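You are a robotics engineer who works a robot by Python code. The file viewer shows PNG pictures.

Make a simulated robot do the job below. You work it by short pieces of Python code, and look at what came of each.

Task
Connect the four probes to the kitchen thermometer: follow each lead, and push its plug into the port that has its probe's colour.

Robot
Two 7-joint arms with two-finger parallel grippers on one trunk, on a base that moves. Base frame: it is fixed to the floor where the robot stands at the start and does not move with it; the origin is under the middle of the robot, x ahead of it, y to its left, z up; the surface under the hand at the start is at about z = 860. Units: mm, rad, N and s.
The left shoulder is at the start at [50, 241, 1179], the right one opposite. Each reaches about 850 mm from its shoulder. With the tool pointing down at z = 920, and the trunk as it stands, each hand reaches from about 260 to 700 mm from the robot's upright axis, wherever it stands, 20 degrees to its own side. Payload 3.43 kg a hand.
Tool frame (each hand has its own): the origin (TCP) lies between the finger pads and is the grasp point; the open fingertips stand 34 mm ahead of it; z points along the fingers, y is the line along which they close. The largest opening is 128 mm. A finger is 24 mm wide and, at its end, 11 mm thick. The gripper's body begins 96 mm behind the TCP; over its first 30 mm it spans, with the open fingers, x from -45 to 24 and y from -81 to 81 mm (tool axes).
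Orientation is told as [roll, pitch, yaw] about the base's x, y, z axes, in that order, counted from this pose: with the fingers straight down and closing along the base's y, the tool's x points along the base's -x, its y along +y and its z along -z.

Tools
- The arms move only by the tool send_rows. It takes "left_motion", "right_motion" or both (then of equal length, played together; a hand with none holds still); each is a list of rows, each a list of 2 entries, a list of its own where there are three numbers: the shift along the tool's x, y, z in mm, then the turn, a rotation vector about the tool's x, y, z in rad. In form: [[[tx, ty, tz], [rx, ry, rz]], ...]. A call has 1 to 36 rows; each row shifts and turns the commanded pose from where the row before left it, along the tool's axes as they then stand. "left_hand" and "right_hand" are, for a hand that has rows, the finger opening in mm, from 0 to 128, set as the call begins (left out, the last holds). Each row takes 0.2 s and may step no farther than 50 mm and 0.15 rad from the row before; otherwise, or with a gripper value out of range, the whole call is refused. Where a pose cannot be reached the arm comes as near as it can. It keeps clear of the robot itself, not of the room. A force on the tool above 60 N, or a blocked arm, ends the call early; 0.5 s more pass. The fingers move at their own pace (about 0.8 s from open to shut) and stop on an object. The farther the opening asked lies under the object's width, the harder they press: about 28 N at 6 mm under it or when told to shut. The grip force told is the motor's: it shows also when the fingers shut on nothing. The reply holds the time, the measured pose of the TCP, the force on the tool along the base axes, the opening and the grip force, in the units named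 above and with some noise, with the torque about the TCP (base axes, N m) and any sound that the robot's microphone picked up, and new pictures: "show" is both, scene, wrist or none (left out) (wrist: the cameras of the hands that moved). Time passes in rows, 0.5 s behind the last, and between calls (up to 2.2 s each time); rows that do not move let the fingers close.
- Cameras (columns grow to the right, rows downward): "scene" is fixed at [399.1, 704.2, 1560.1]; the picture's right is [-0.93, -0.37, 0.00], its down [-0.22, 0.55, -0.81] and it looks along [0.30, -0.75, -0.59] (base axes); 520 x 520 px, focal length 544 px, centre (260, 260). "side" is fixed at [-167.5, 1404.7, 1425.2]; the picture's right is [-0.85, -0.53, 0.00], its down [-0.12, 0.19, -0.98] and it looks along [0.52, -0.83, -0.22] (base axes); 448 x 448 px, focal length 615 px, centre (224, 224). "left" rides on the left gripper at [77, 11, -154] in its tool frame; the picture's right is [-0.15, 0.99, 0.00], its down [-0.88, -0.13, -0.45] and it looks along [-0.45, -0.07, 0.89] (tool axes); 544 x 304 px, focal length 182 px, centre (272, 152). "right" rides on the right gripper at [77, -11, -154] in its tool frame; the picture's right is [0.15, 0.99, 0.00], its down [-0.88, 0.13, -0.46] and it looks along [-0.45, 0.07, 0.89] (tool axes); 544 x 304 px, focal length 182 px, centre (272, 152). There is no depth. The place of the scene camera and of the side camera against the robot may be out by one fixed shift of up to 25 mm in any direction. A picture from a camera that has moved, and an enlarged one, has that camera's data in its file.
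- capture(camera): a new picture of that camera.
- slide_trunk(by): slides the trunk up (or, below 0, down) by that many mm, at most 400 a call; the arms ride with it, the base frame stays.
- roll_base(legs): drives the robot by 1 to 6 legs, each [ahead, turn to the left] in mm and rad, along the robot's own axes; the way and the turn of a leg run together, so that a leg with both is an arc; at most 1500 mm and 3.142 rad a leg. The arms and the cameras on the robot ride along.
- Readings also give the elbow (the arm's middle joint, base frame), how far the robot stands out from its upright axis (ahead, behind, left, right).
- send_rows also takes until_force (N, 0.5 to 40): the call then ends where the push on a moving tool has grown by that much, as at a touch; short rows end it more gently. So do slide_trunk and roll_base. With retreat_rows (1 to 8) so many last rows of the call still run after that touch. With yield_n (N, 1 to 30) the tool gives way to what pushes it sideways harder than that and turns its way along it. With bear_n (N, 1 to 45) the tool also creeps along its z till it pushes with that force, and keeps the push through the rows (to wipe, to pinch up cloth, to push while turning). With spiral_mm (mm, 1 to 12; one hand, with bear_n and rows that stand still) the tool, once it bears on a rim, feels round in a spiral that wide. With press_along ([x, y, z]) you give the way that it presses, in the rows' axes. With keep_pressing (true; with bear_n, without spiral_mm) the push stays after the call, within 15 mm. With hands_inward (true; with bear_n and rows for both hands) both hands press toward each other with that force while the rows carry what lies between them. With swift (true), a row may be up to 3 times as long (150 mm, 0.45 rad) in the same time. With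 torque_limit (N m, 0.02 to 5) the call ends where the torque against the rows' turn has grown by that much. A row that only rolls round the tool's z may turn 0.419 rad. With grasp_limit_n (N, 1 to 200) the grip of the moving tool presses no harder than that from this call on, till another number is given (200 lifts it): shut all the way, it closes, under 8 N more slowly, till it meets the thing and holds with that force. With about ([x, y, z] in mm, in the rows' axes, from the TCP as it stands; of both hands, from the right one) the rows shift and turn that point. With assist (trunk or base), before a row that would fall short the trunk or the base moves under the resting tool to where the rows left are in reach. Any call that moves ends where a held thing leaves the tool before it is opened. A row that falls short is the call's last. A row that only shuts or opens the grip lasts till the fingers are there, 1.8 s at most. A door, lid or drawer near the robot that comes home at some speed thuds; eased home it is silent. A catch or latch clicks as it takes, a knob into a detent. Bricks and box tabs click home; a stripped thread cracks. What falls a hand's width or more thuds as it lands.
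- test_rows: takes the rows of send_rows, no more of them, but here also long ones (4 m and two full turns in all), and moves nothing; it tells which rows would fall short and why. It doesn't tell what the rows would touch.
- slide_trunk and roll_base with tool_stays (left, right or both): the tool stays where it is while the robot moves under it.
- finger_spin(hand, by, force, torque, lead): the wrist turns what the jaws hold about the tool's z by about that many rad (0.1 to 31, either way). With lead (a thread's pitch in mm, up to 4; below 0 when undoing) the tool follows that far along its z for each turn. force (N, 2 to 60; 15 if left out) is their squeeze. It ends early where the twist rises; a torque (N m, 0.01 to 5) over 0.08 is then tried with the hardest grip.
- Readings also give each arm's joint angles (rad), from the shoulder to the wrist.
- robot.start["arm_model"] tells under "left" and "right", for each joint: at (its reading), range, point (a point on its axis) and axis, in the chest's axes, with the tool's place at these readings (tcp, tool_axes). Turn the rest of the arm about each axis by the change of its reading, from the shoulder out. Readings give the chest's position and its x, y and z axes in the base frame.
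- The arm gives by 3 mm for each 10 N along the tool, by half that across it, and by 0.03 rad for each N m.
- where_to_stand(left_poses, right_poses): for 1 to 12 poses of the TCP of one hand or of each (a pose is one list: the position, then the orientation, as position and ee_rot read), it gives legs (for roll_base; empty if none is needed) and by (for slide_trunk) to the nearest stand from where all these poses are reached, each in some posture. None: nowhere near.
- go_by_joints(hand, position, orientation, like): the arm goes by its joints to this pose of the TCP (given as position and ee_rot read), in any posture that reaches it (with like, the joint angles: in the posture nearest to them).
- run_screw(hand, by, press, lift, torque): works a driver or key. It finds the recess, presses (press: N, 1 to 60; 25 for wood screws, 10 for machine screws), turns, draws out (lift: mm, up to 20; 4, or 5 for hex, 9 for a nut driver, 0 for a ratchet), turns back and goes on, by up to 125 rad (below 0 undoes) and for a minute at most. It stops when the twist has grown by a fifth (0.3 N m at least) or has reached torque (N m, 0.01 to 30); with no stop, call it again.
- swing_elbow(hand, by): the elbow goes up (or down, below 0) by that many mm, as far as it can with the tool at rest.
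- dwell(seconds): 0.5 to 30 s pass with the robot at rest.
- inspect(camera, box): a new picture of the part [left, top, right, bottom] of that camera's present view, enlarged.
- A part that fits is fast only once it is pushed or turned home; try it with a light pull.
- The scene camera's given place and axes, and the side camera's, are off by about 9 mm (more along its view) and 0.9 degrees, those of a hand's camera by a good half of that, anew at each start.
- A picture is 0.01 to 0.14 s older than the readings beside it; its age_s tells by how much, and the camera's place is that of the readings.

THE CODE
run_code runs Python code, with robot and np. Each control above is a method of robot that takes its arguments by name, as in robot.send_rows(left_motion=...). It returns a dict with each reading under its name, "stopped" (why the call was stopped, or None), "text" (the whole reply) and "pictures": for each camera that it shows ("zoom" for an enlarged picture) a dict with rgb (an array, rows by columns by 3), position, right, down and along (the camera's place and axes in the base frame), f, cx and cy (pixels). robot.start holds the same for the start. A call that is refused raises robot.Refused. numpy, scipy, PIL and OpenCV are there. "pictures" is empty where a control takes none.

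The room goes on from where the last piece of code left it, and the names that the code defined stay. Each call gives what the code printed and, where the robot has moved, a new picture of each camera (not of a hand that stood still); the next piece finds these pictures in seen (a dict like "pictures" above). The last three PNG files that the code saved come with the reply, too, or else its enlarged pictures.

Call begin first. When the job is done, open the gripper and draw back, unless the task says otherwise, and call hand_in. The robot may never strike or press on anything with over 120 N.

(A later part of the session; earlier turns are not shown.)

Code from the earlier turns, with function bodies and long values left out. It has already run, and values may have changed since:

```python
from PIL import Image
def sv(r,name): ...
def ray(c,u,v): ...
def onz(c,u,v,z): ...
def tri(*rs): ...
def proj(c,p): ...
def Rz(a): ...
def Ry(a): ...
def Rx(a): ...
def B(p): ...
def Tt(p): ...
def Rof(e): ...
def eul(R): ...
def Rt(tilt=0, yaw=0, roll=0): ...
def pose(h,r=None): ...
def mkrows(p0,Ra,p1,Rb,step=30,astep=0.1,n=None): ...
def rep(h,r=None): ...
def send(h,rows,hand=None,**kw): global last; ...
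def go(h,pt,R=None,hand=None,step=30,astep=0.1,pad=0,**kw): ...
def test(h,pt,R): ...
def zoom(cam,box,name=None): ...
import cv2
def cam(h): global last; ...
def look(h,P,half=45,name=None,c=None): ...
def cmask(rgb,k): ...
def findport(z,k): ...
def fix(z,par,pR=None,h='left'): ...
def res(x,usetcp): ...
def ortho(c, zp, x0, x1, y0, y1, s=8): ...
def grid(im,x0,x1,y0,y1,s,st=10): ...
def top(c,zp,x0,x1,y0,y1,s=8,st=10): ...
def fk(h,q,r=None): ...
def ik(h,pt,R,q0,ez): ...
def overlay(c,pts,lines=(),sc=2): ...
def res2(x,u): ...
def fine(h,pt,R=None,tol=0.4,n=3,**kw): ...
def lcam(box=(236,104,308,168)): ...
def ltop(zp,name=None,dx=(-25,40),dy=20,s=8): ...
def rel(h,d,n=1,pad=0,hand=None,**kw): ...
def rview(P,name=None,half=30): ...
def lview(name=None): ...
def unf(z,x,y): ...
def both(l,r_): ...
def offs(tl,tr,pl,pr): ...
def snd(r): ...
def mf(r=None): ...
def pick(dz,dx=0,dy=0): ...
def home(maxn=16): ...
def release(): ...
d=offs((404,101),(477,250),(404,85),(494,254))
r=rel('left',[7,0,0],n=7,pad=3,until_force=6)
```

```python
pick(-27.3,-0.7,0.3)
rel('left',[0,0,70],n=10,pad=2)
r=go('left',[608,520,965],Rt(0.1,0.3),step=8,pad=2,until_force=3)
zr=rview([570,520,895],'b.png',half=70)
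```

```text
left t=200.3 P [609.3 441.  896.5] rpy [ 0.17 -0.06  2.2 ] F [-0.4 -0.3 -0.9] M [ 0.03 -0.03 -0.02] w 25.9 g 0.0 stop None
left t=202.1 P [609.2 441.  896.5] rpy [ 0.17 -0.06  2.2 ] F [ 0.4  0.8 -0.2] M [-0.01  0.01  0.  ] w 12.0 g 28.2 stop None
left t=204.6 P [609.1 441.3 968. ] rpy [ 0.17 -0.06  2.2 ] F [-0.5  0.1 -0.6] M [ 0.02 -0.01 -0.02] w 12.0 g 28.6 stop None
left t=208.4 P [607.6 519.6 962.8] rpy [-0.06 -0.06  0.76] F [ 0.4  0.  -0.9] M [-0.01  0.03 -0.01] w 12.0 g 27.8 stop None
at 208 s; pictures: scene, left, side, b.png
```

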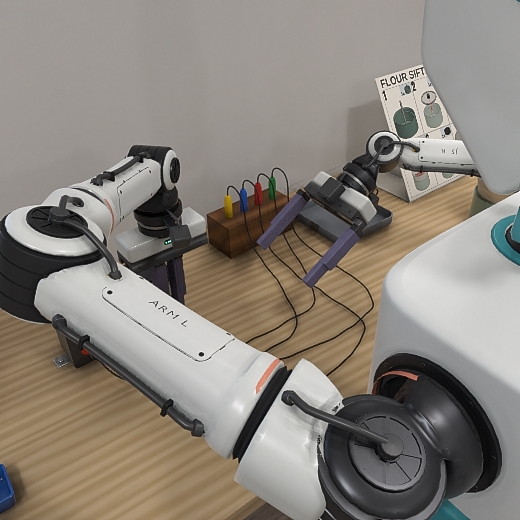

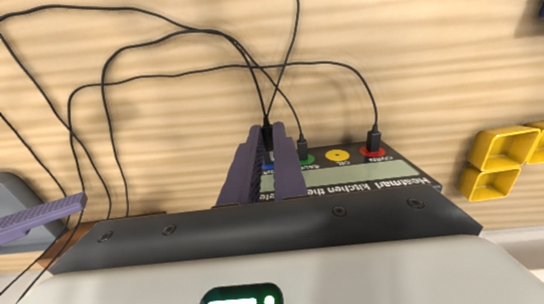

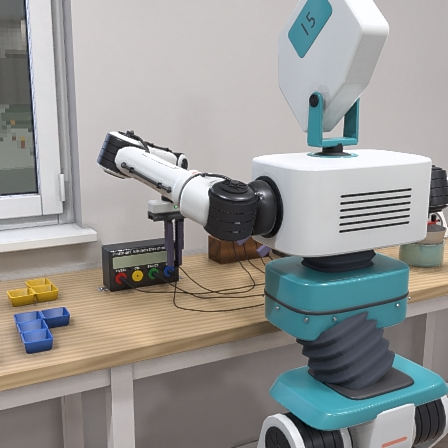

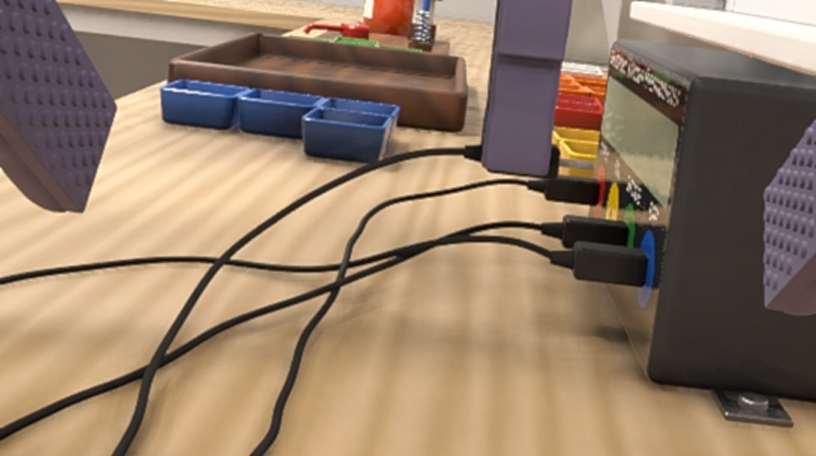

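```python
r=go('left',[612,605,962],Rt(0.1,0.3),step=8,pad=1,until_force=3)
if not r['stopped']:
    r=go('left',[622,605,926],Rt(0.1,0.3),step=5,pad=2,until_force=3)
go('right',[590,400,990],Rt(52,88),step=15,pad=2)
zl=lview('a.png'); zr=rview([645,605,895],'b.png')
```

```text
left t=212.2 P [613.4 607.7 962.2] rpy [-0.11  0.    0.31] F [-0.2  0.3 -0.7] M [-0.01  0.   -0.02] w 12.0 g 27.9 stop None
left t=214.5 P [622.2 603.9 927.2] rpy [ 0.23 -0.29  0.42] F [-1.1  0.5 -0.5] M [ 0.04 -0.03  0.01] w 12.0 g 28.0 stop None
right t=216.9 P [589.7 400.7 988.5] rpy [  0.11 -52.08  87.91] F [-0.   0.8  0.5] M [-0.03  0.02  0.03] w 128.0 g 0.1 stop None
at 217 s; pictures: scene, right, left, side, a.png, b.png
```

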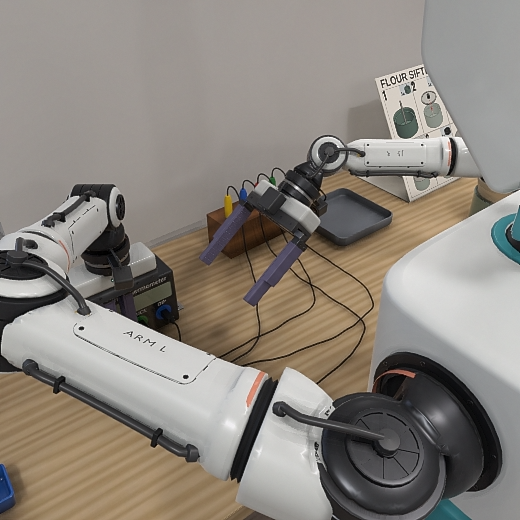

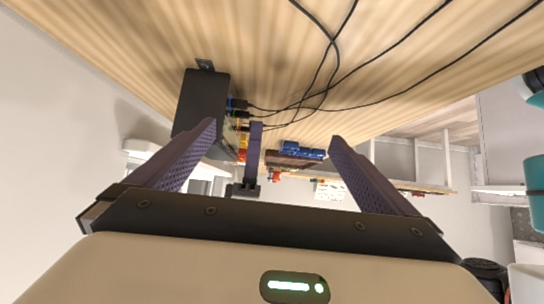

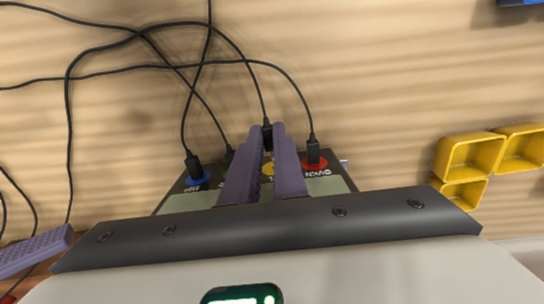

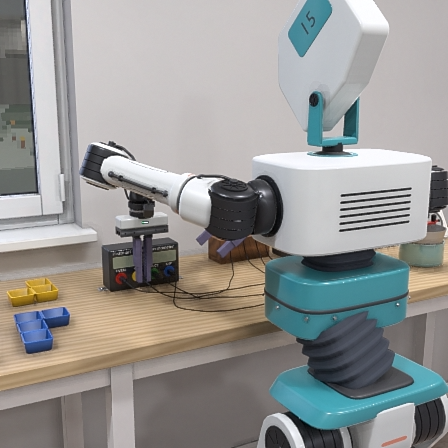

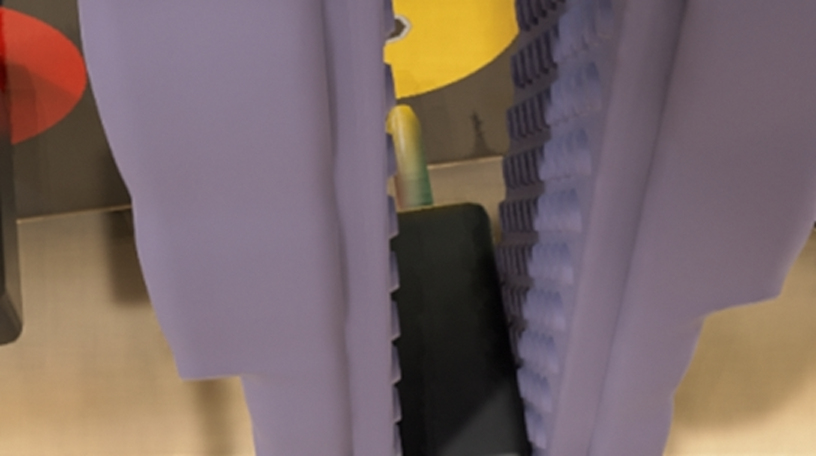

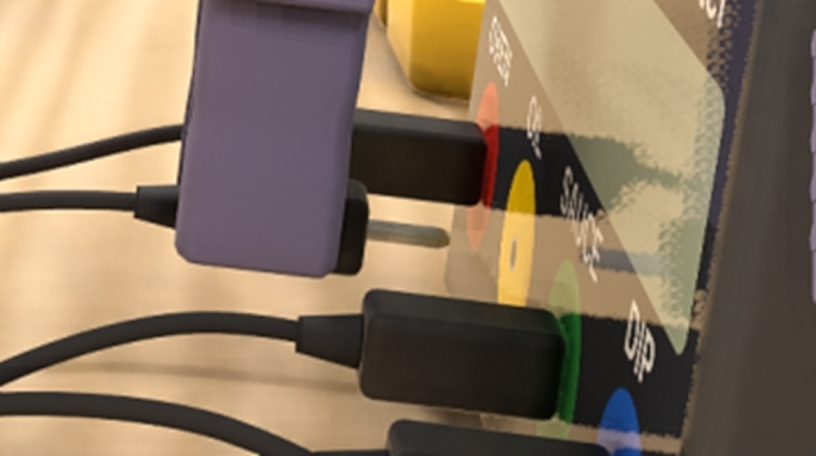

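```python
d=offs((404,105),(449,238),(388,28),(514,252))
rel('left',[d[0]-3.5,d[1],d[2]],n=4,pad=3)
zl=lview('a.png'); zr=rview([650,605,895],'b.png')
```

```text
tip [652.265 603.504 895.479] [1.77 1.77] port [662.596 603.809 894.351] [1.53 1.53] d [10.331  0.304 -1.129]
left t=218.4 P [627.8 605.4 926. ] rpy [ 0.23 -0.29  0.31] F [ 0.1  0.1 -0.5] M [ 0.02  0.   -0.02] w 12.0 g 27.4 stop None
at 218 s; pictures: scene, left, side, a.png, b.png
```

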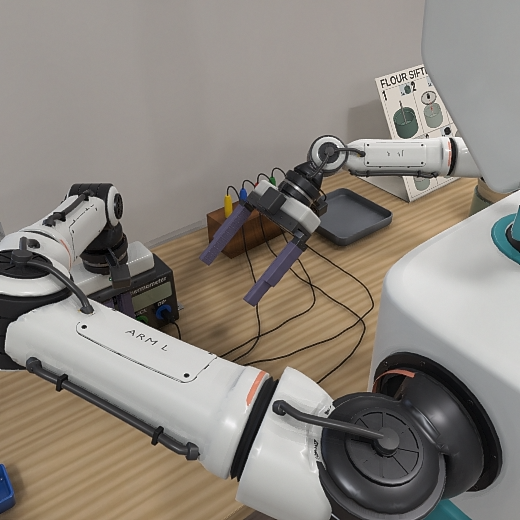

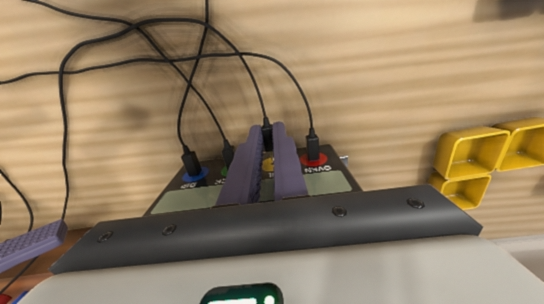

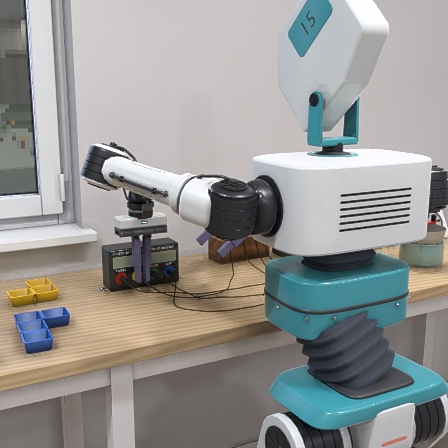

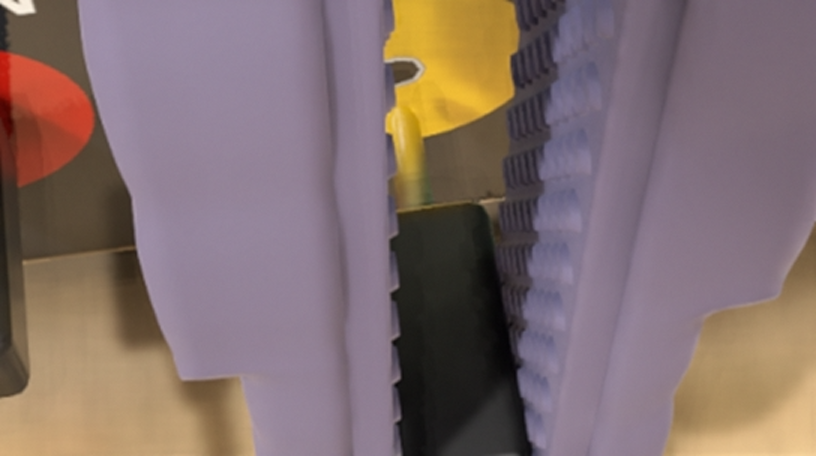

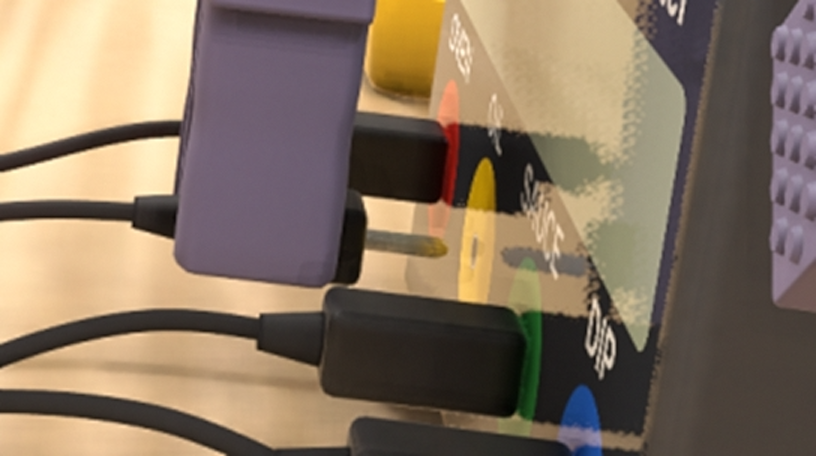

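```python
d=offs((404,105),(447,247),(399,71),(475,250))
rel('left',[1.0,d[1]*0.7,d[2]*0.7],pad=1)
r=rel('left',[8,0,0],n=8,pad=3,until_force=6)
if not r['stopped'] and mf()[0]>-5.5: print(home())
zl=lview('a.png'); zr=rview([650,605,895],'b.png')
```

```text
tip [658.561 605.442 893.871] [1.53 1.53] port [662.844 605.401 893.89 ] [1.32 1.32] d [ 4.283 -0.041  0.019]
left t=218.9 P [628.5 604.5 926.3] rpy [ 0.23 -0.29  0.31] F [-0.8  0.4 -0.5] M [-0.03 -0.02  0.01] w 12.0 g 28.0 stop None
left t=221.3 P [636.3 604.3 926.8] rpy [0.4  0.   0.36] F [-3.4  1.1  1.1] M [ 0.04  0.07 -0.01] w 12.0 g 27.7 stop None
left t=222.5 P [636.7 604.2 926.7] rpy [ 0.4  -0.11  0.36] F [-4.7  1.3  2.5] M [0.04 0.   0.02] w 12.0 g 28.0 stop None
    [] [-4.124  0.834  2.37 ]
left t=223.7 P [639.3 603.4 926.9] rpy [ 0.4  -0.11  0.36] F [-2.8  1.7  0.8] M [0.07 0.05 0.03] w 12.0 g 28.2 stop None
    [] [-3.111  1.26   0.68 ]
left t=224.9 P [640.  604.4 925.7] rpy [0.34 0.06 0.36] F [-4.6  0.6  1.2] M [0.02 0.1  0.  ] w 12.0 g 28.1 stop None
    [] [-4.647  0.658  1.32 ]
left t=226.1 P [640.4 604.3 925.8] rpy [0.34 0.17 0.36] F [-6.2  0.9  1.4] M [0.02 0.14 0.  ] w 12.0 g 27.8 stop None
    [] [-6.181  0.613  0.83 ]
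left t=227.3 P [639.8 605.1 926.3] rpy [0.34 0.34 0.25] F [-7.5  0.7  1.7] M [0.05 0.15 0.  ] w 12.0 g 27.9 stop None
    [] [-7.94   0.795  1.86 ]
left t=228.5 P [641.5 604.6 926. ] rpy [0.23 0.34 0.08] F [-9.6 -0.8  2.6] M [ 0.01  0.22 -0.03] w 12.0 g 28.1 stop None
    [] [-9.141 -1.08   1.78 ]
left t=229.7 P [642.1 604.4 926. ] rpy [0.46 0.34 0.31] F [-10.3   0.6   3.4] M [0.03 0.24 0.05] w 12.0 g 28.1 stop None
    [] [-10.75    1.097   3.43 ]
left t=230.9 P [644.3 603.6 926.6] rpy [0.29 0.52 0.13] F [-8.5 -0.9  1.4] M [-0.    0.26  0.  ] w 12.0 g 28.3 stop None
    [] [-9.023 -0.445  1.21 ]
left t=232.1 P [645.8 604.8 926.4] rpy [0.4  0.57 0.25] F [-9.   0.9  0.2] M [0.04 0.23 0.01] w 12.0 g 27.6 stop None
    ['heard: snap'] [-8.785  1.057  1.62 ]
left t=233.3 P [646.2 604.9 926.5] rpy [0.4  0.63 0.25] F [-11.3  -0.3   1.1] M [ 0.02  0.3  -0.01] w 12.0 g 28.4 stop None
    [] [-11.137  -0.11    1.21 ]
left t=234.5 P [646.3 604.9 926.5] rpy [0.34 0.8  0.13] F [-14.7   0.3   2.1] M [-0.01  0.28  0.02] w 12.0 g 28.0 stop None
    [] [-14.138  -0.197   2.1  ]
left t=235.7 P [646.9 604.8 926.7] rpy [0.46 1.09 0.08] F [-19.3  -0.1   3.5] M [0.03 0.37 0.  ] w 12.0 g 28.4 stop None
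    [] [-18.622   0.879   3.25 ]
True
at 236 s; pictures: scene, left, side, a.png, b.png
```

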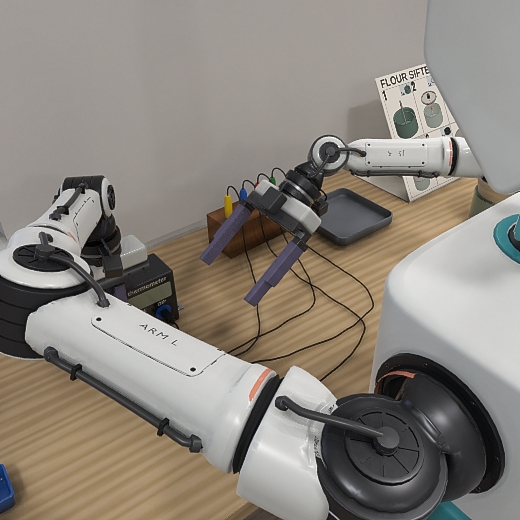

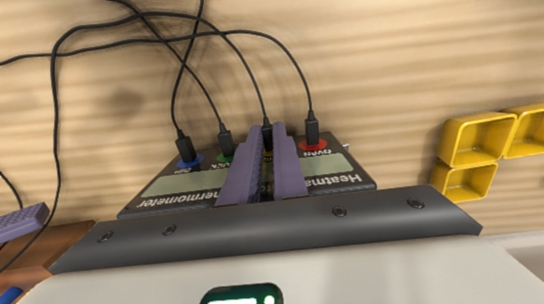

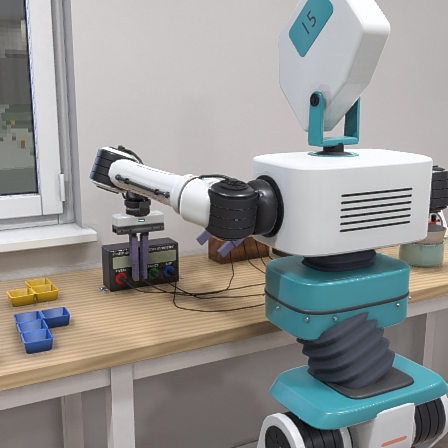

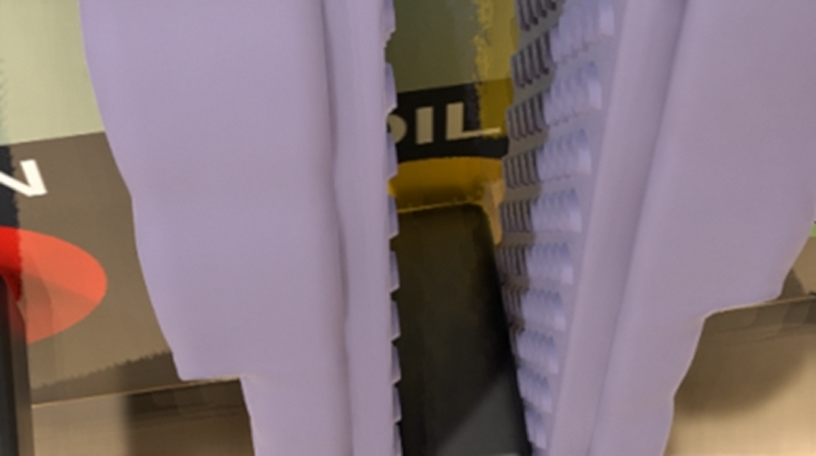

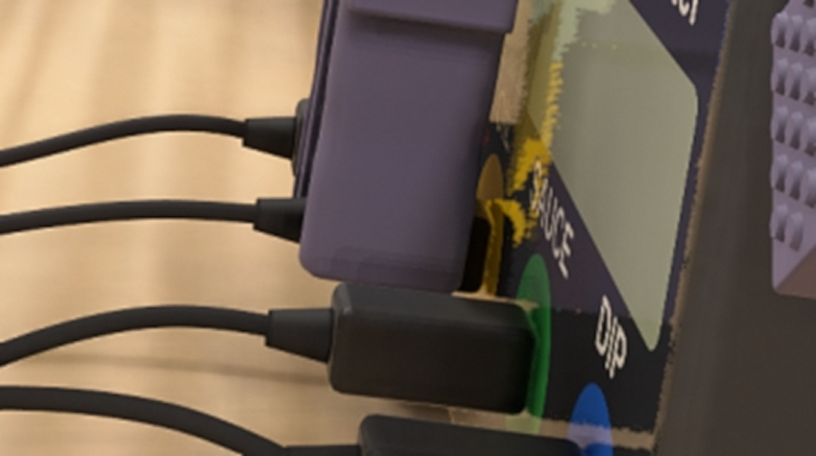

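```python
release()
zr=rview([645,580,895],'b.png',half=40)
go('left',[635,600,1040],Rt(0),step=20)
go('left',[660,580,1040],Rt(0),hand=128,step=20,pad=4)
z=zoom('left',[202,70,342,148]); Image.fromarray(cv2.resize(z['rgb'][::-1,::-1].copy(),None,fx=1.7,fy=1.7,interpolation=cv2.INTER_CUBIC)).save('a.png')
go('right',[520,240,1130],Rt(55,80),step=25)
go('left',[450,520,1200],Rt(0),step=25,pad=2)
z=zoom('scene',[60,150,400,490],'c.png')
```

```text
left t=237.2 P [646.5 604.8 926.4] rpy [0.46 0.34 0.19] F [-6.4  0.6  0.9] M [0.02 0.21 0.02] w 12.0 g 28.1 stop None
[-6.908  0.989  0.66 ]
left t=238.1 P [646.5 604.8 926.4] rpy [0.46 0.23 0.19] F [-4.3  1.4 -1.3] M [0.05 0.14 0.02] w 12.0 g 28.5 stop None
[-4.148  0.855 -0.93 ] []
left t=239.0 P [646.2 604.3 925.5] rpy [ 0.34 -0.06  0.19] F [-3.1  1.   0.1] M [0.01 0.12 0.02] w 12.0 g 27.9 stop None
[-2.285  1.091  0.13 ] []
left t=239.9 P [646.3 604.3 925.5] rpy [ 0.23 -0.23  0.13] F [ 0.3 -1.2 -2.7] M [0.01 0.09 0.02] w 12.0 g 28.0 stop None
[-0.257 -0.415 -2.45 ] []
left t=240.8 P [646.1 604.3 925.5] rpy [ 0.34 -0.4   0.19] F [ 2.3  0.5 -2.9] M [ 0.03  0.04 -0.01] w 12.0 g 27.5 stop None
[ 3.011  0.07  -3.03 ] []
left t=241.7 P [646.1 604.3 925.5] rpy [ 0.23 -0.23  0.25] F [-0.  -0.4 -2.2] M [-0.    0.04 -0.03] w 12.0 g 27.8 stop None
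[ 0.324  0.338 -2.16 ]
left t=243.1 P [646.2 604.2 926. ] rpy [ 0.23 -0.23  0.25] F [-0.2 -0.8 -0.1] M [-0.03  0.01 -0.03] w 21.9 g 0.1 stop None
left t=244.6 P [644.2 604.4 972.2] rpy [ 0.23 -0.23  0.25] F [0.1 0.3 0.1] M [ 0.    0.01 -0.01] w 21.9 g 0.1 stop None
left t=246.0 P [ 634.6  601.8 1041.2] rpy [-0.11  0.   -0.27] F [ 0.7 -0.2  0.2] M [ 0.02 -0.01  0.01] w 21.9 g 0.0 stop None
left t=247.3 P [ 660.5  579.6 1038.7] rpy [-0.06  0.06  0.02] F [-1.1  0.1  0.2] M [ 0.01 -0.   -0.01] w 128.0 g 0.1 stop None
right t=249.6 P [ 522.3  238.2 1128.8] rpy [ -0.46 -55.35  80.12] F [0.  0.  0.5] M [0.03 0.02 0.08] w 128.0 g 0.0 stop None
left t=252.4 P [ 447.9  516.2 1198.8] rpy [ 0.34 -0.11  0.19] F [-0.4  0.   0. ] M [-0.01 -0.03  0.01] w 128.0 g 0.0 stop None
at 252 s; pictures: scene, right, left, side, b.png, a.png, c.png
```

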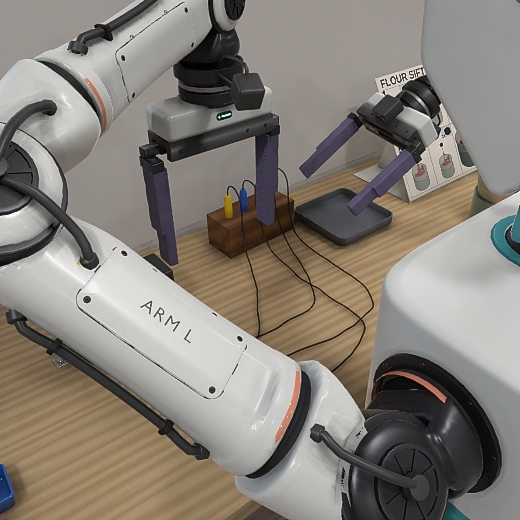

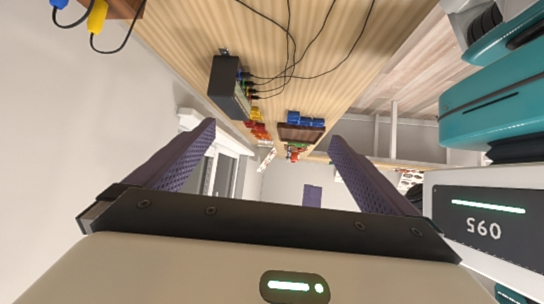

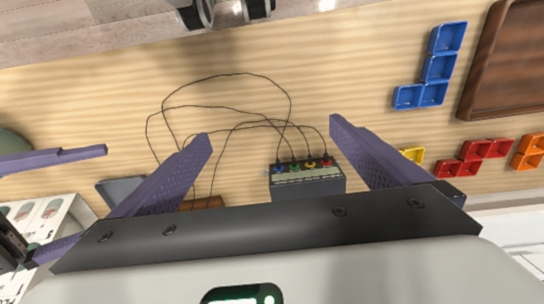

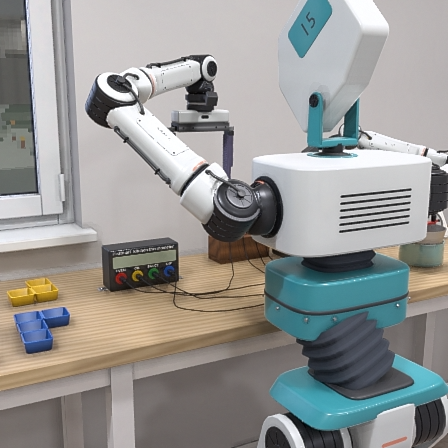

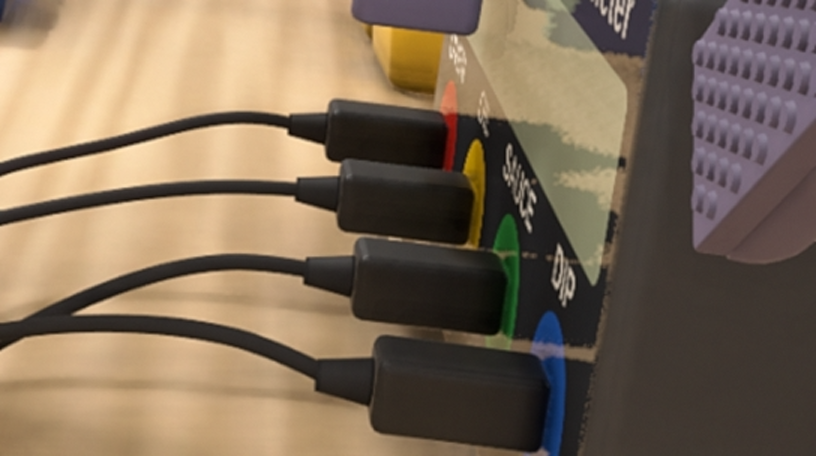

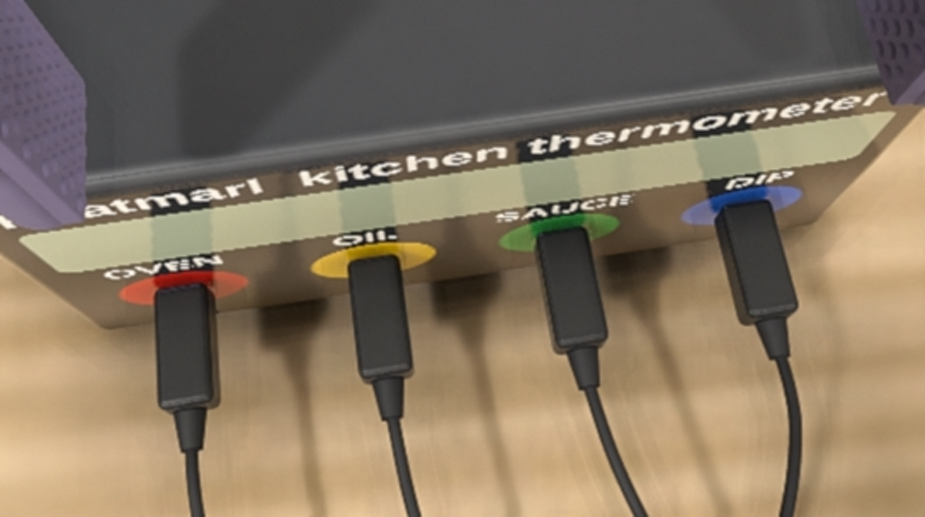

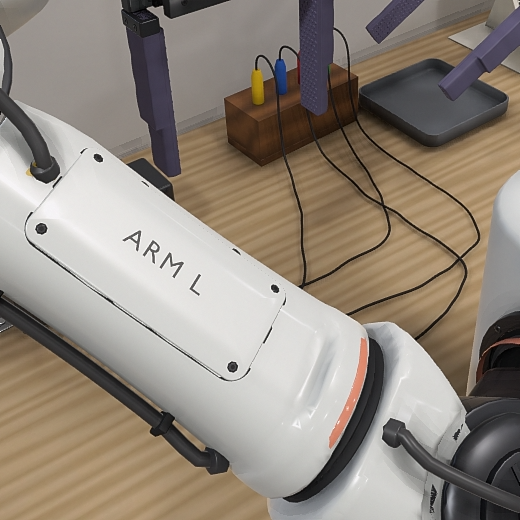

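```python
go('left',[560,500,1190],Rt(25),step=25,pad=2)
last=robot.dwell(seconds=3)
z=zoom('left',[120,0,360,150]); Image.fromarray(cv2.resize(z['rgb'][::-1,::-1].copy(),None,fx=2,fy=2,interpolation=cv2.INTER_CUBIC)).save('a.png')
go('left',[450,520,1200],Rt(0),step=25,pad=2)
z=zoom('left',[215,90,345,180]); Image.fromarray(cv2.resize(z['rgb'][::-1,::-1].copy(),None,fx=2,fy=2,interpolation=cv2.INTER_CUBIC)).save('b.png')
z=zoom('side',[90,200,280,390],'c.png')
```

```text
left t=253.9 P [ 562.7  500.1 1192. ] rpy [ -0.11 -24.87  -0.09] F [0.5 1.1 1. ] M [ 0.   -0.02 -0.04] w 128.0 g 0.1 stop None
left t=258.5 P [ 449.9  519.9 1200.9] rpy [-0.17 -0.23 -0.27] F [0.6 0.2 0.4] M [0.01 0.05 0.  ] w 128.0 g 0.0 stop None
at 258 s; pictures: scene, left, side, a.png, b.png, c.png
```

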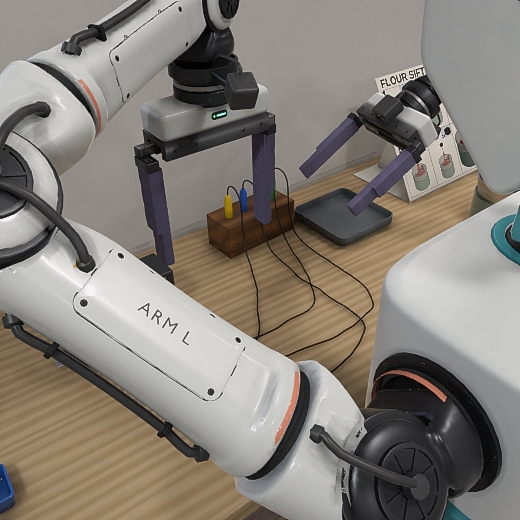

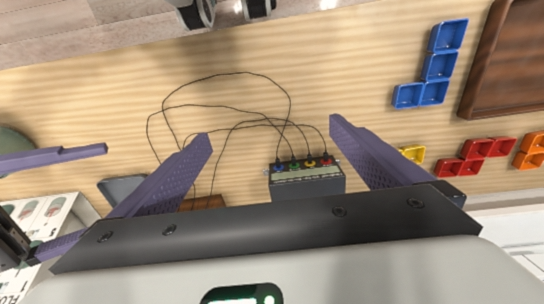

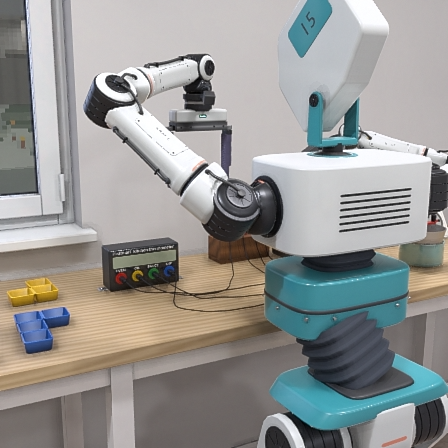

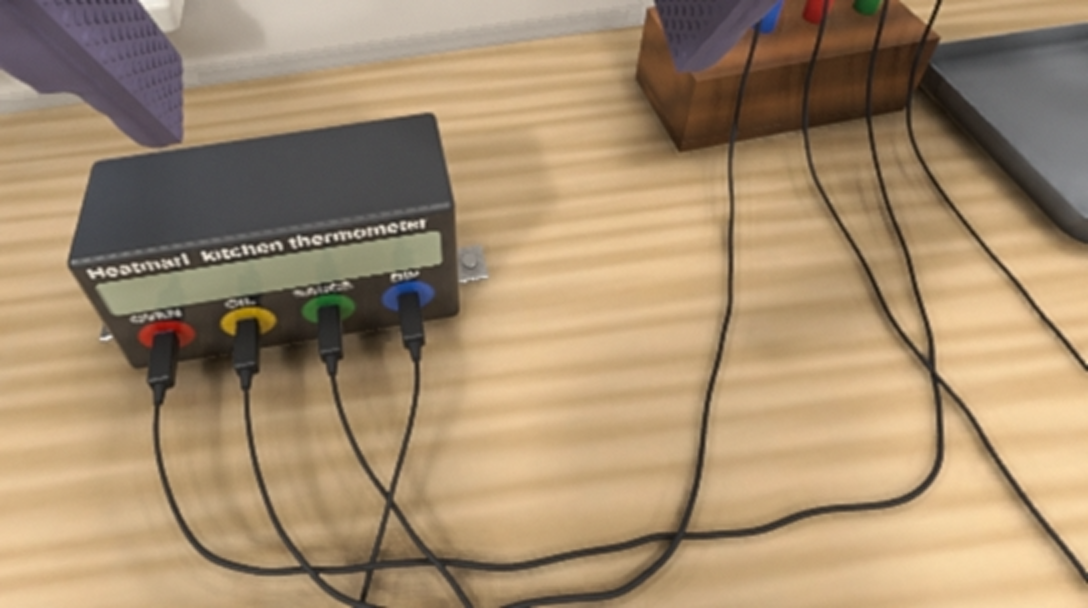

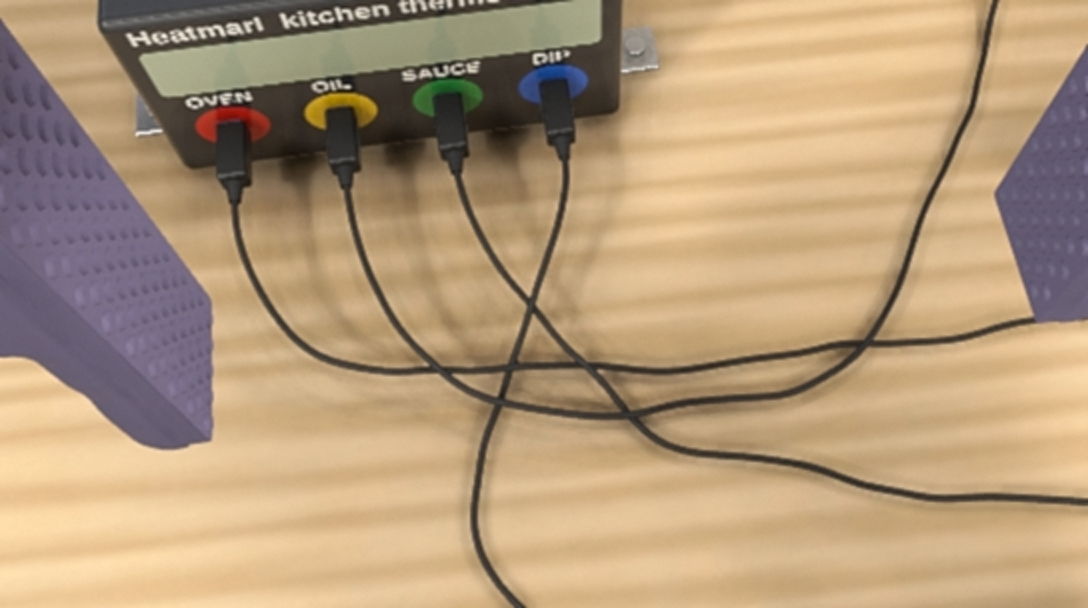

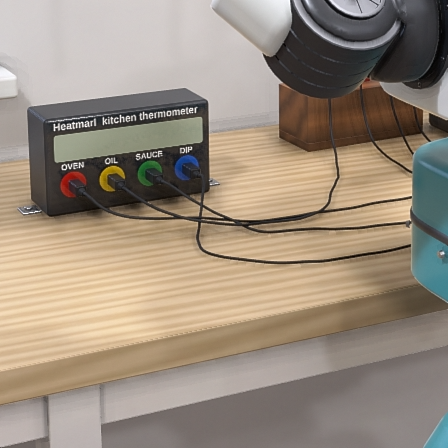

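Request:
hand_in()

```text
Handed in.
```

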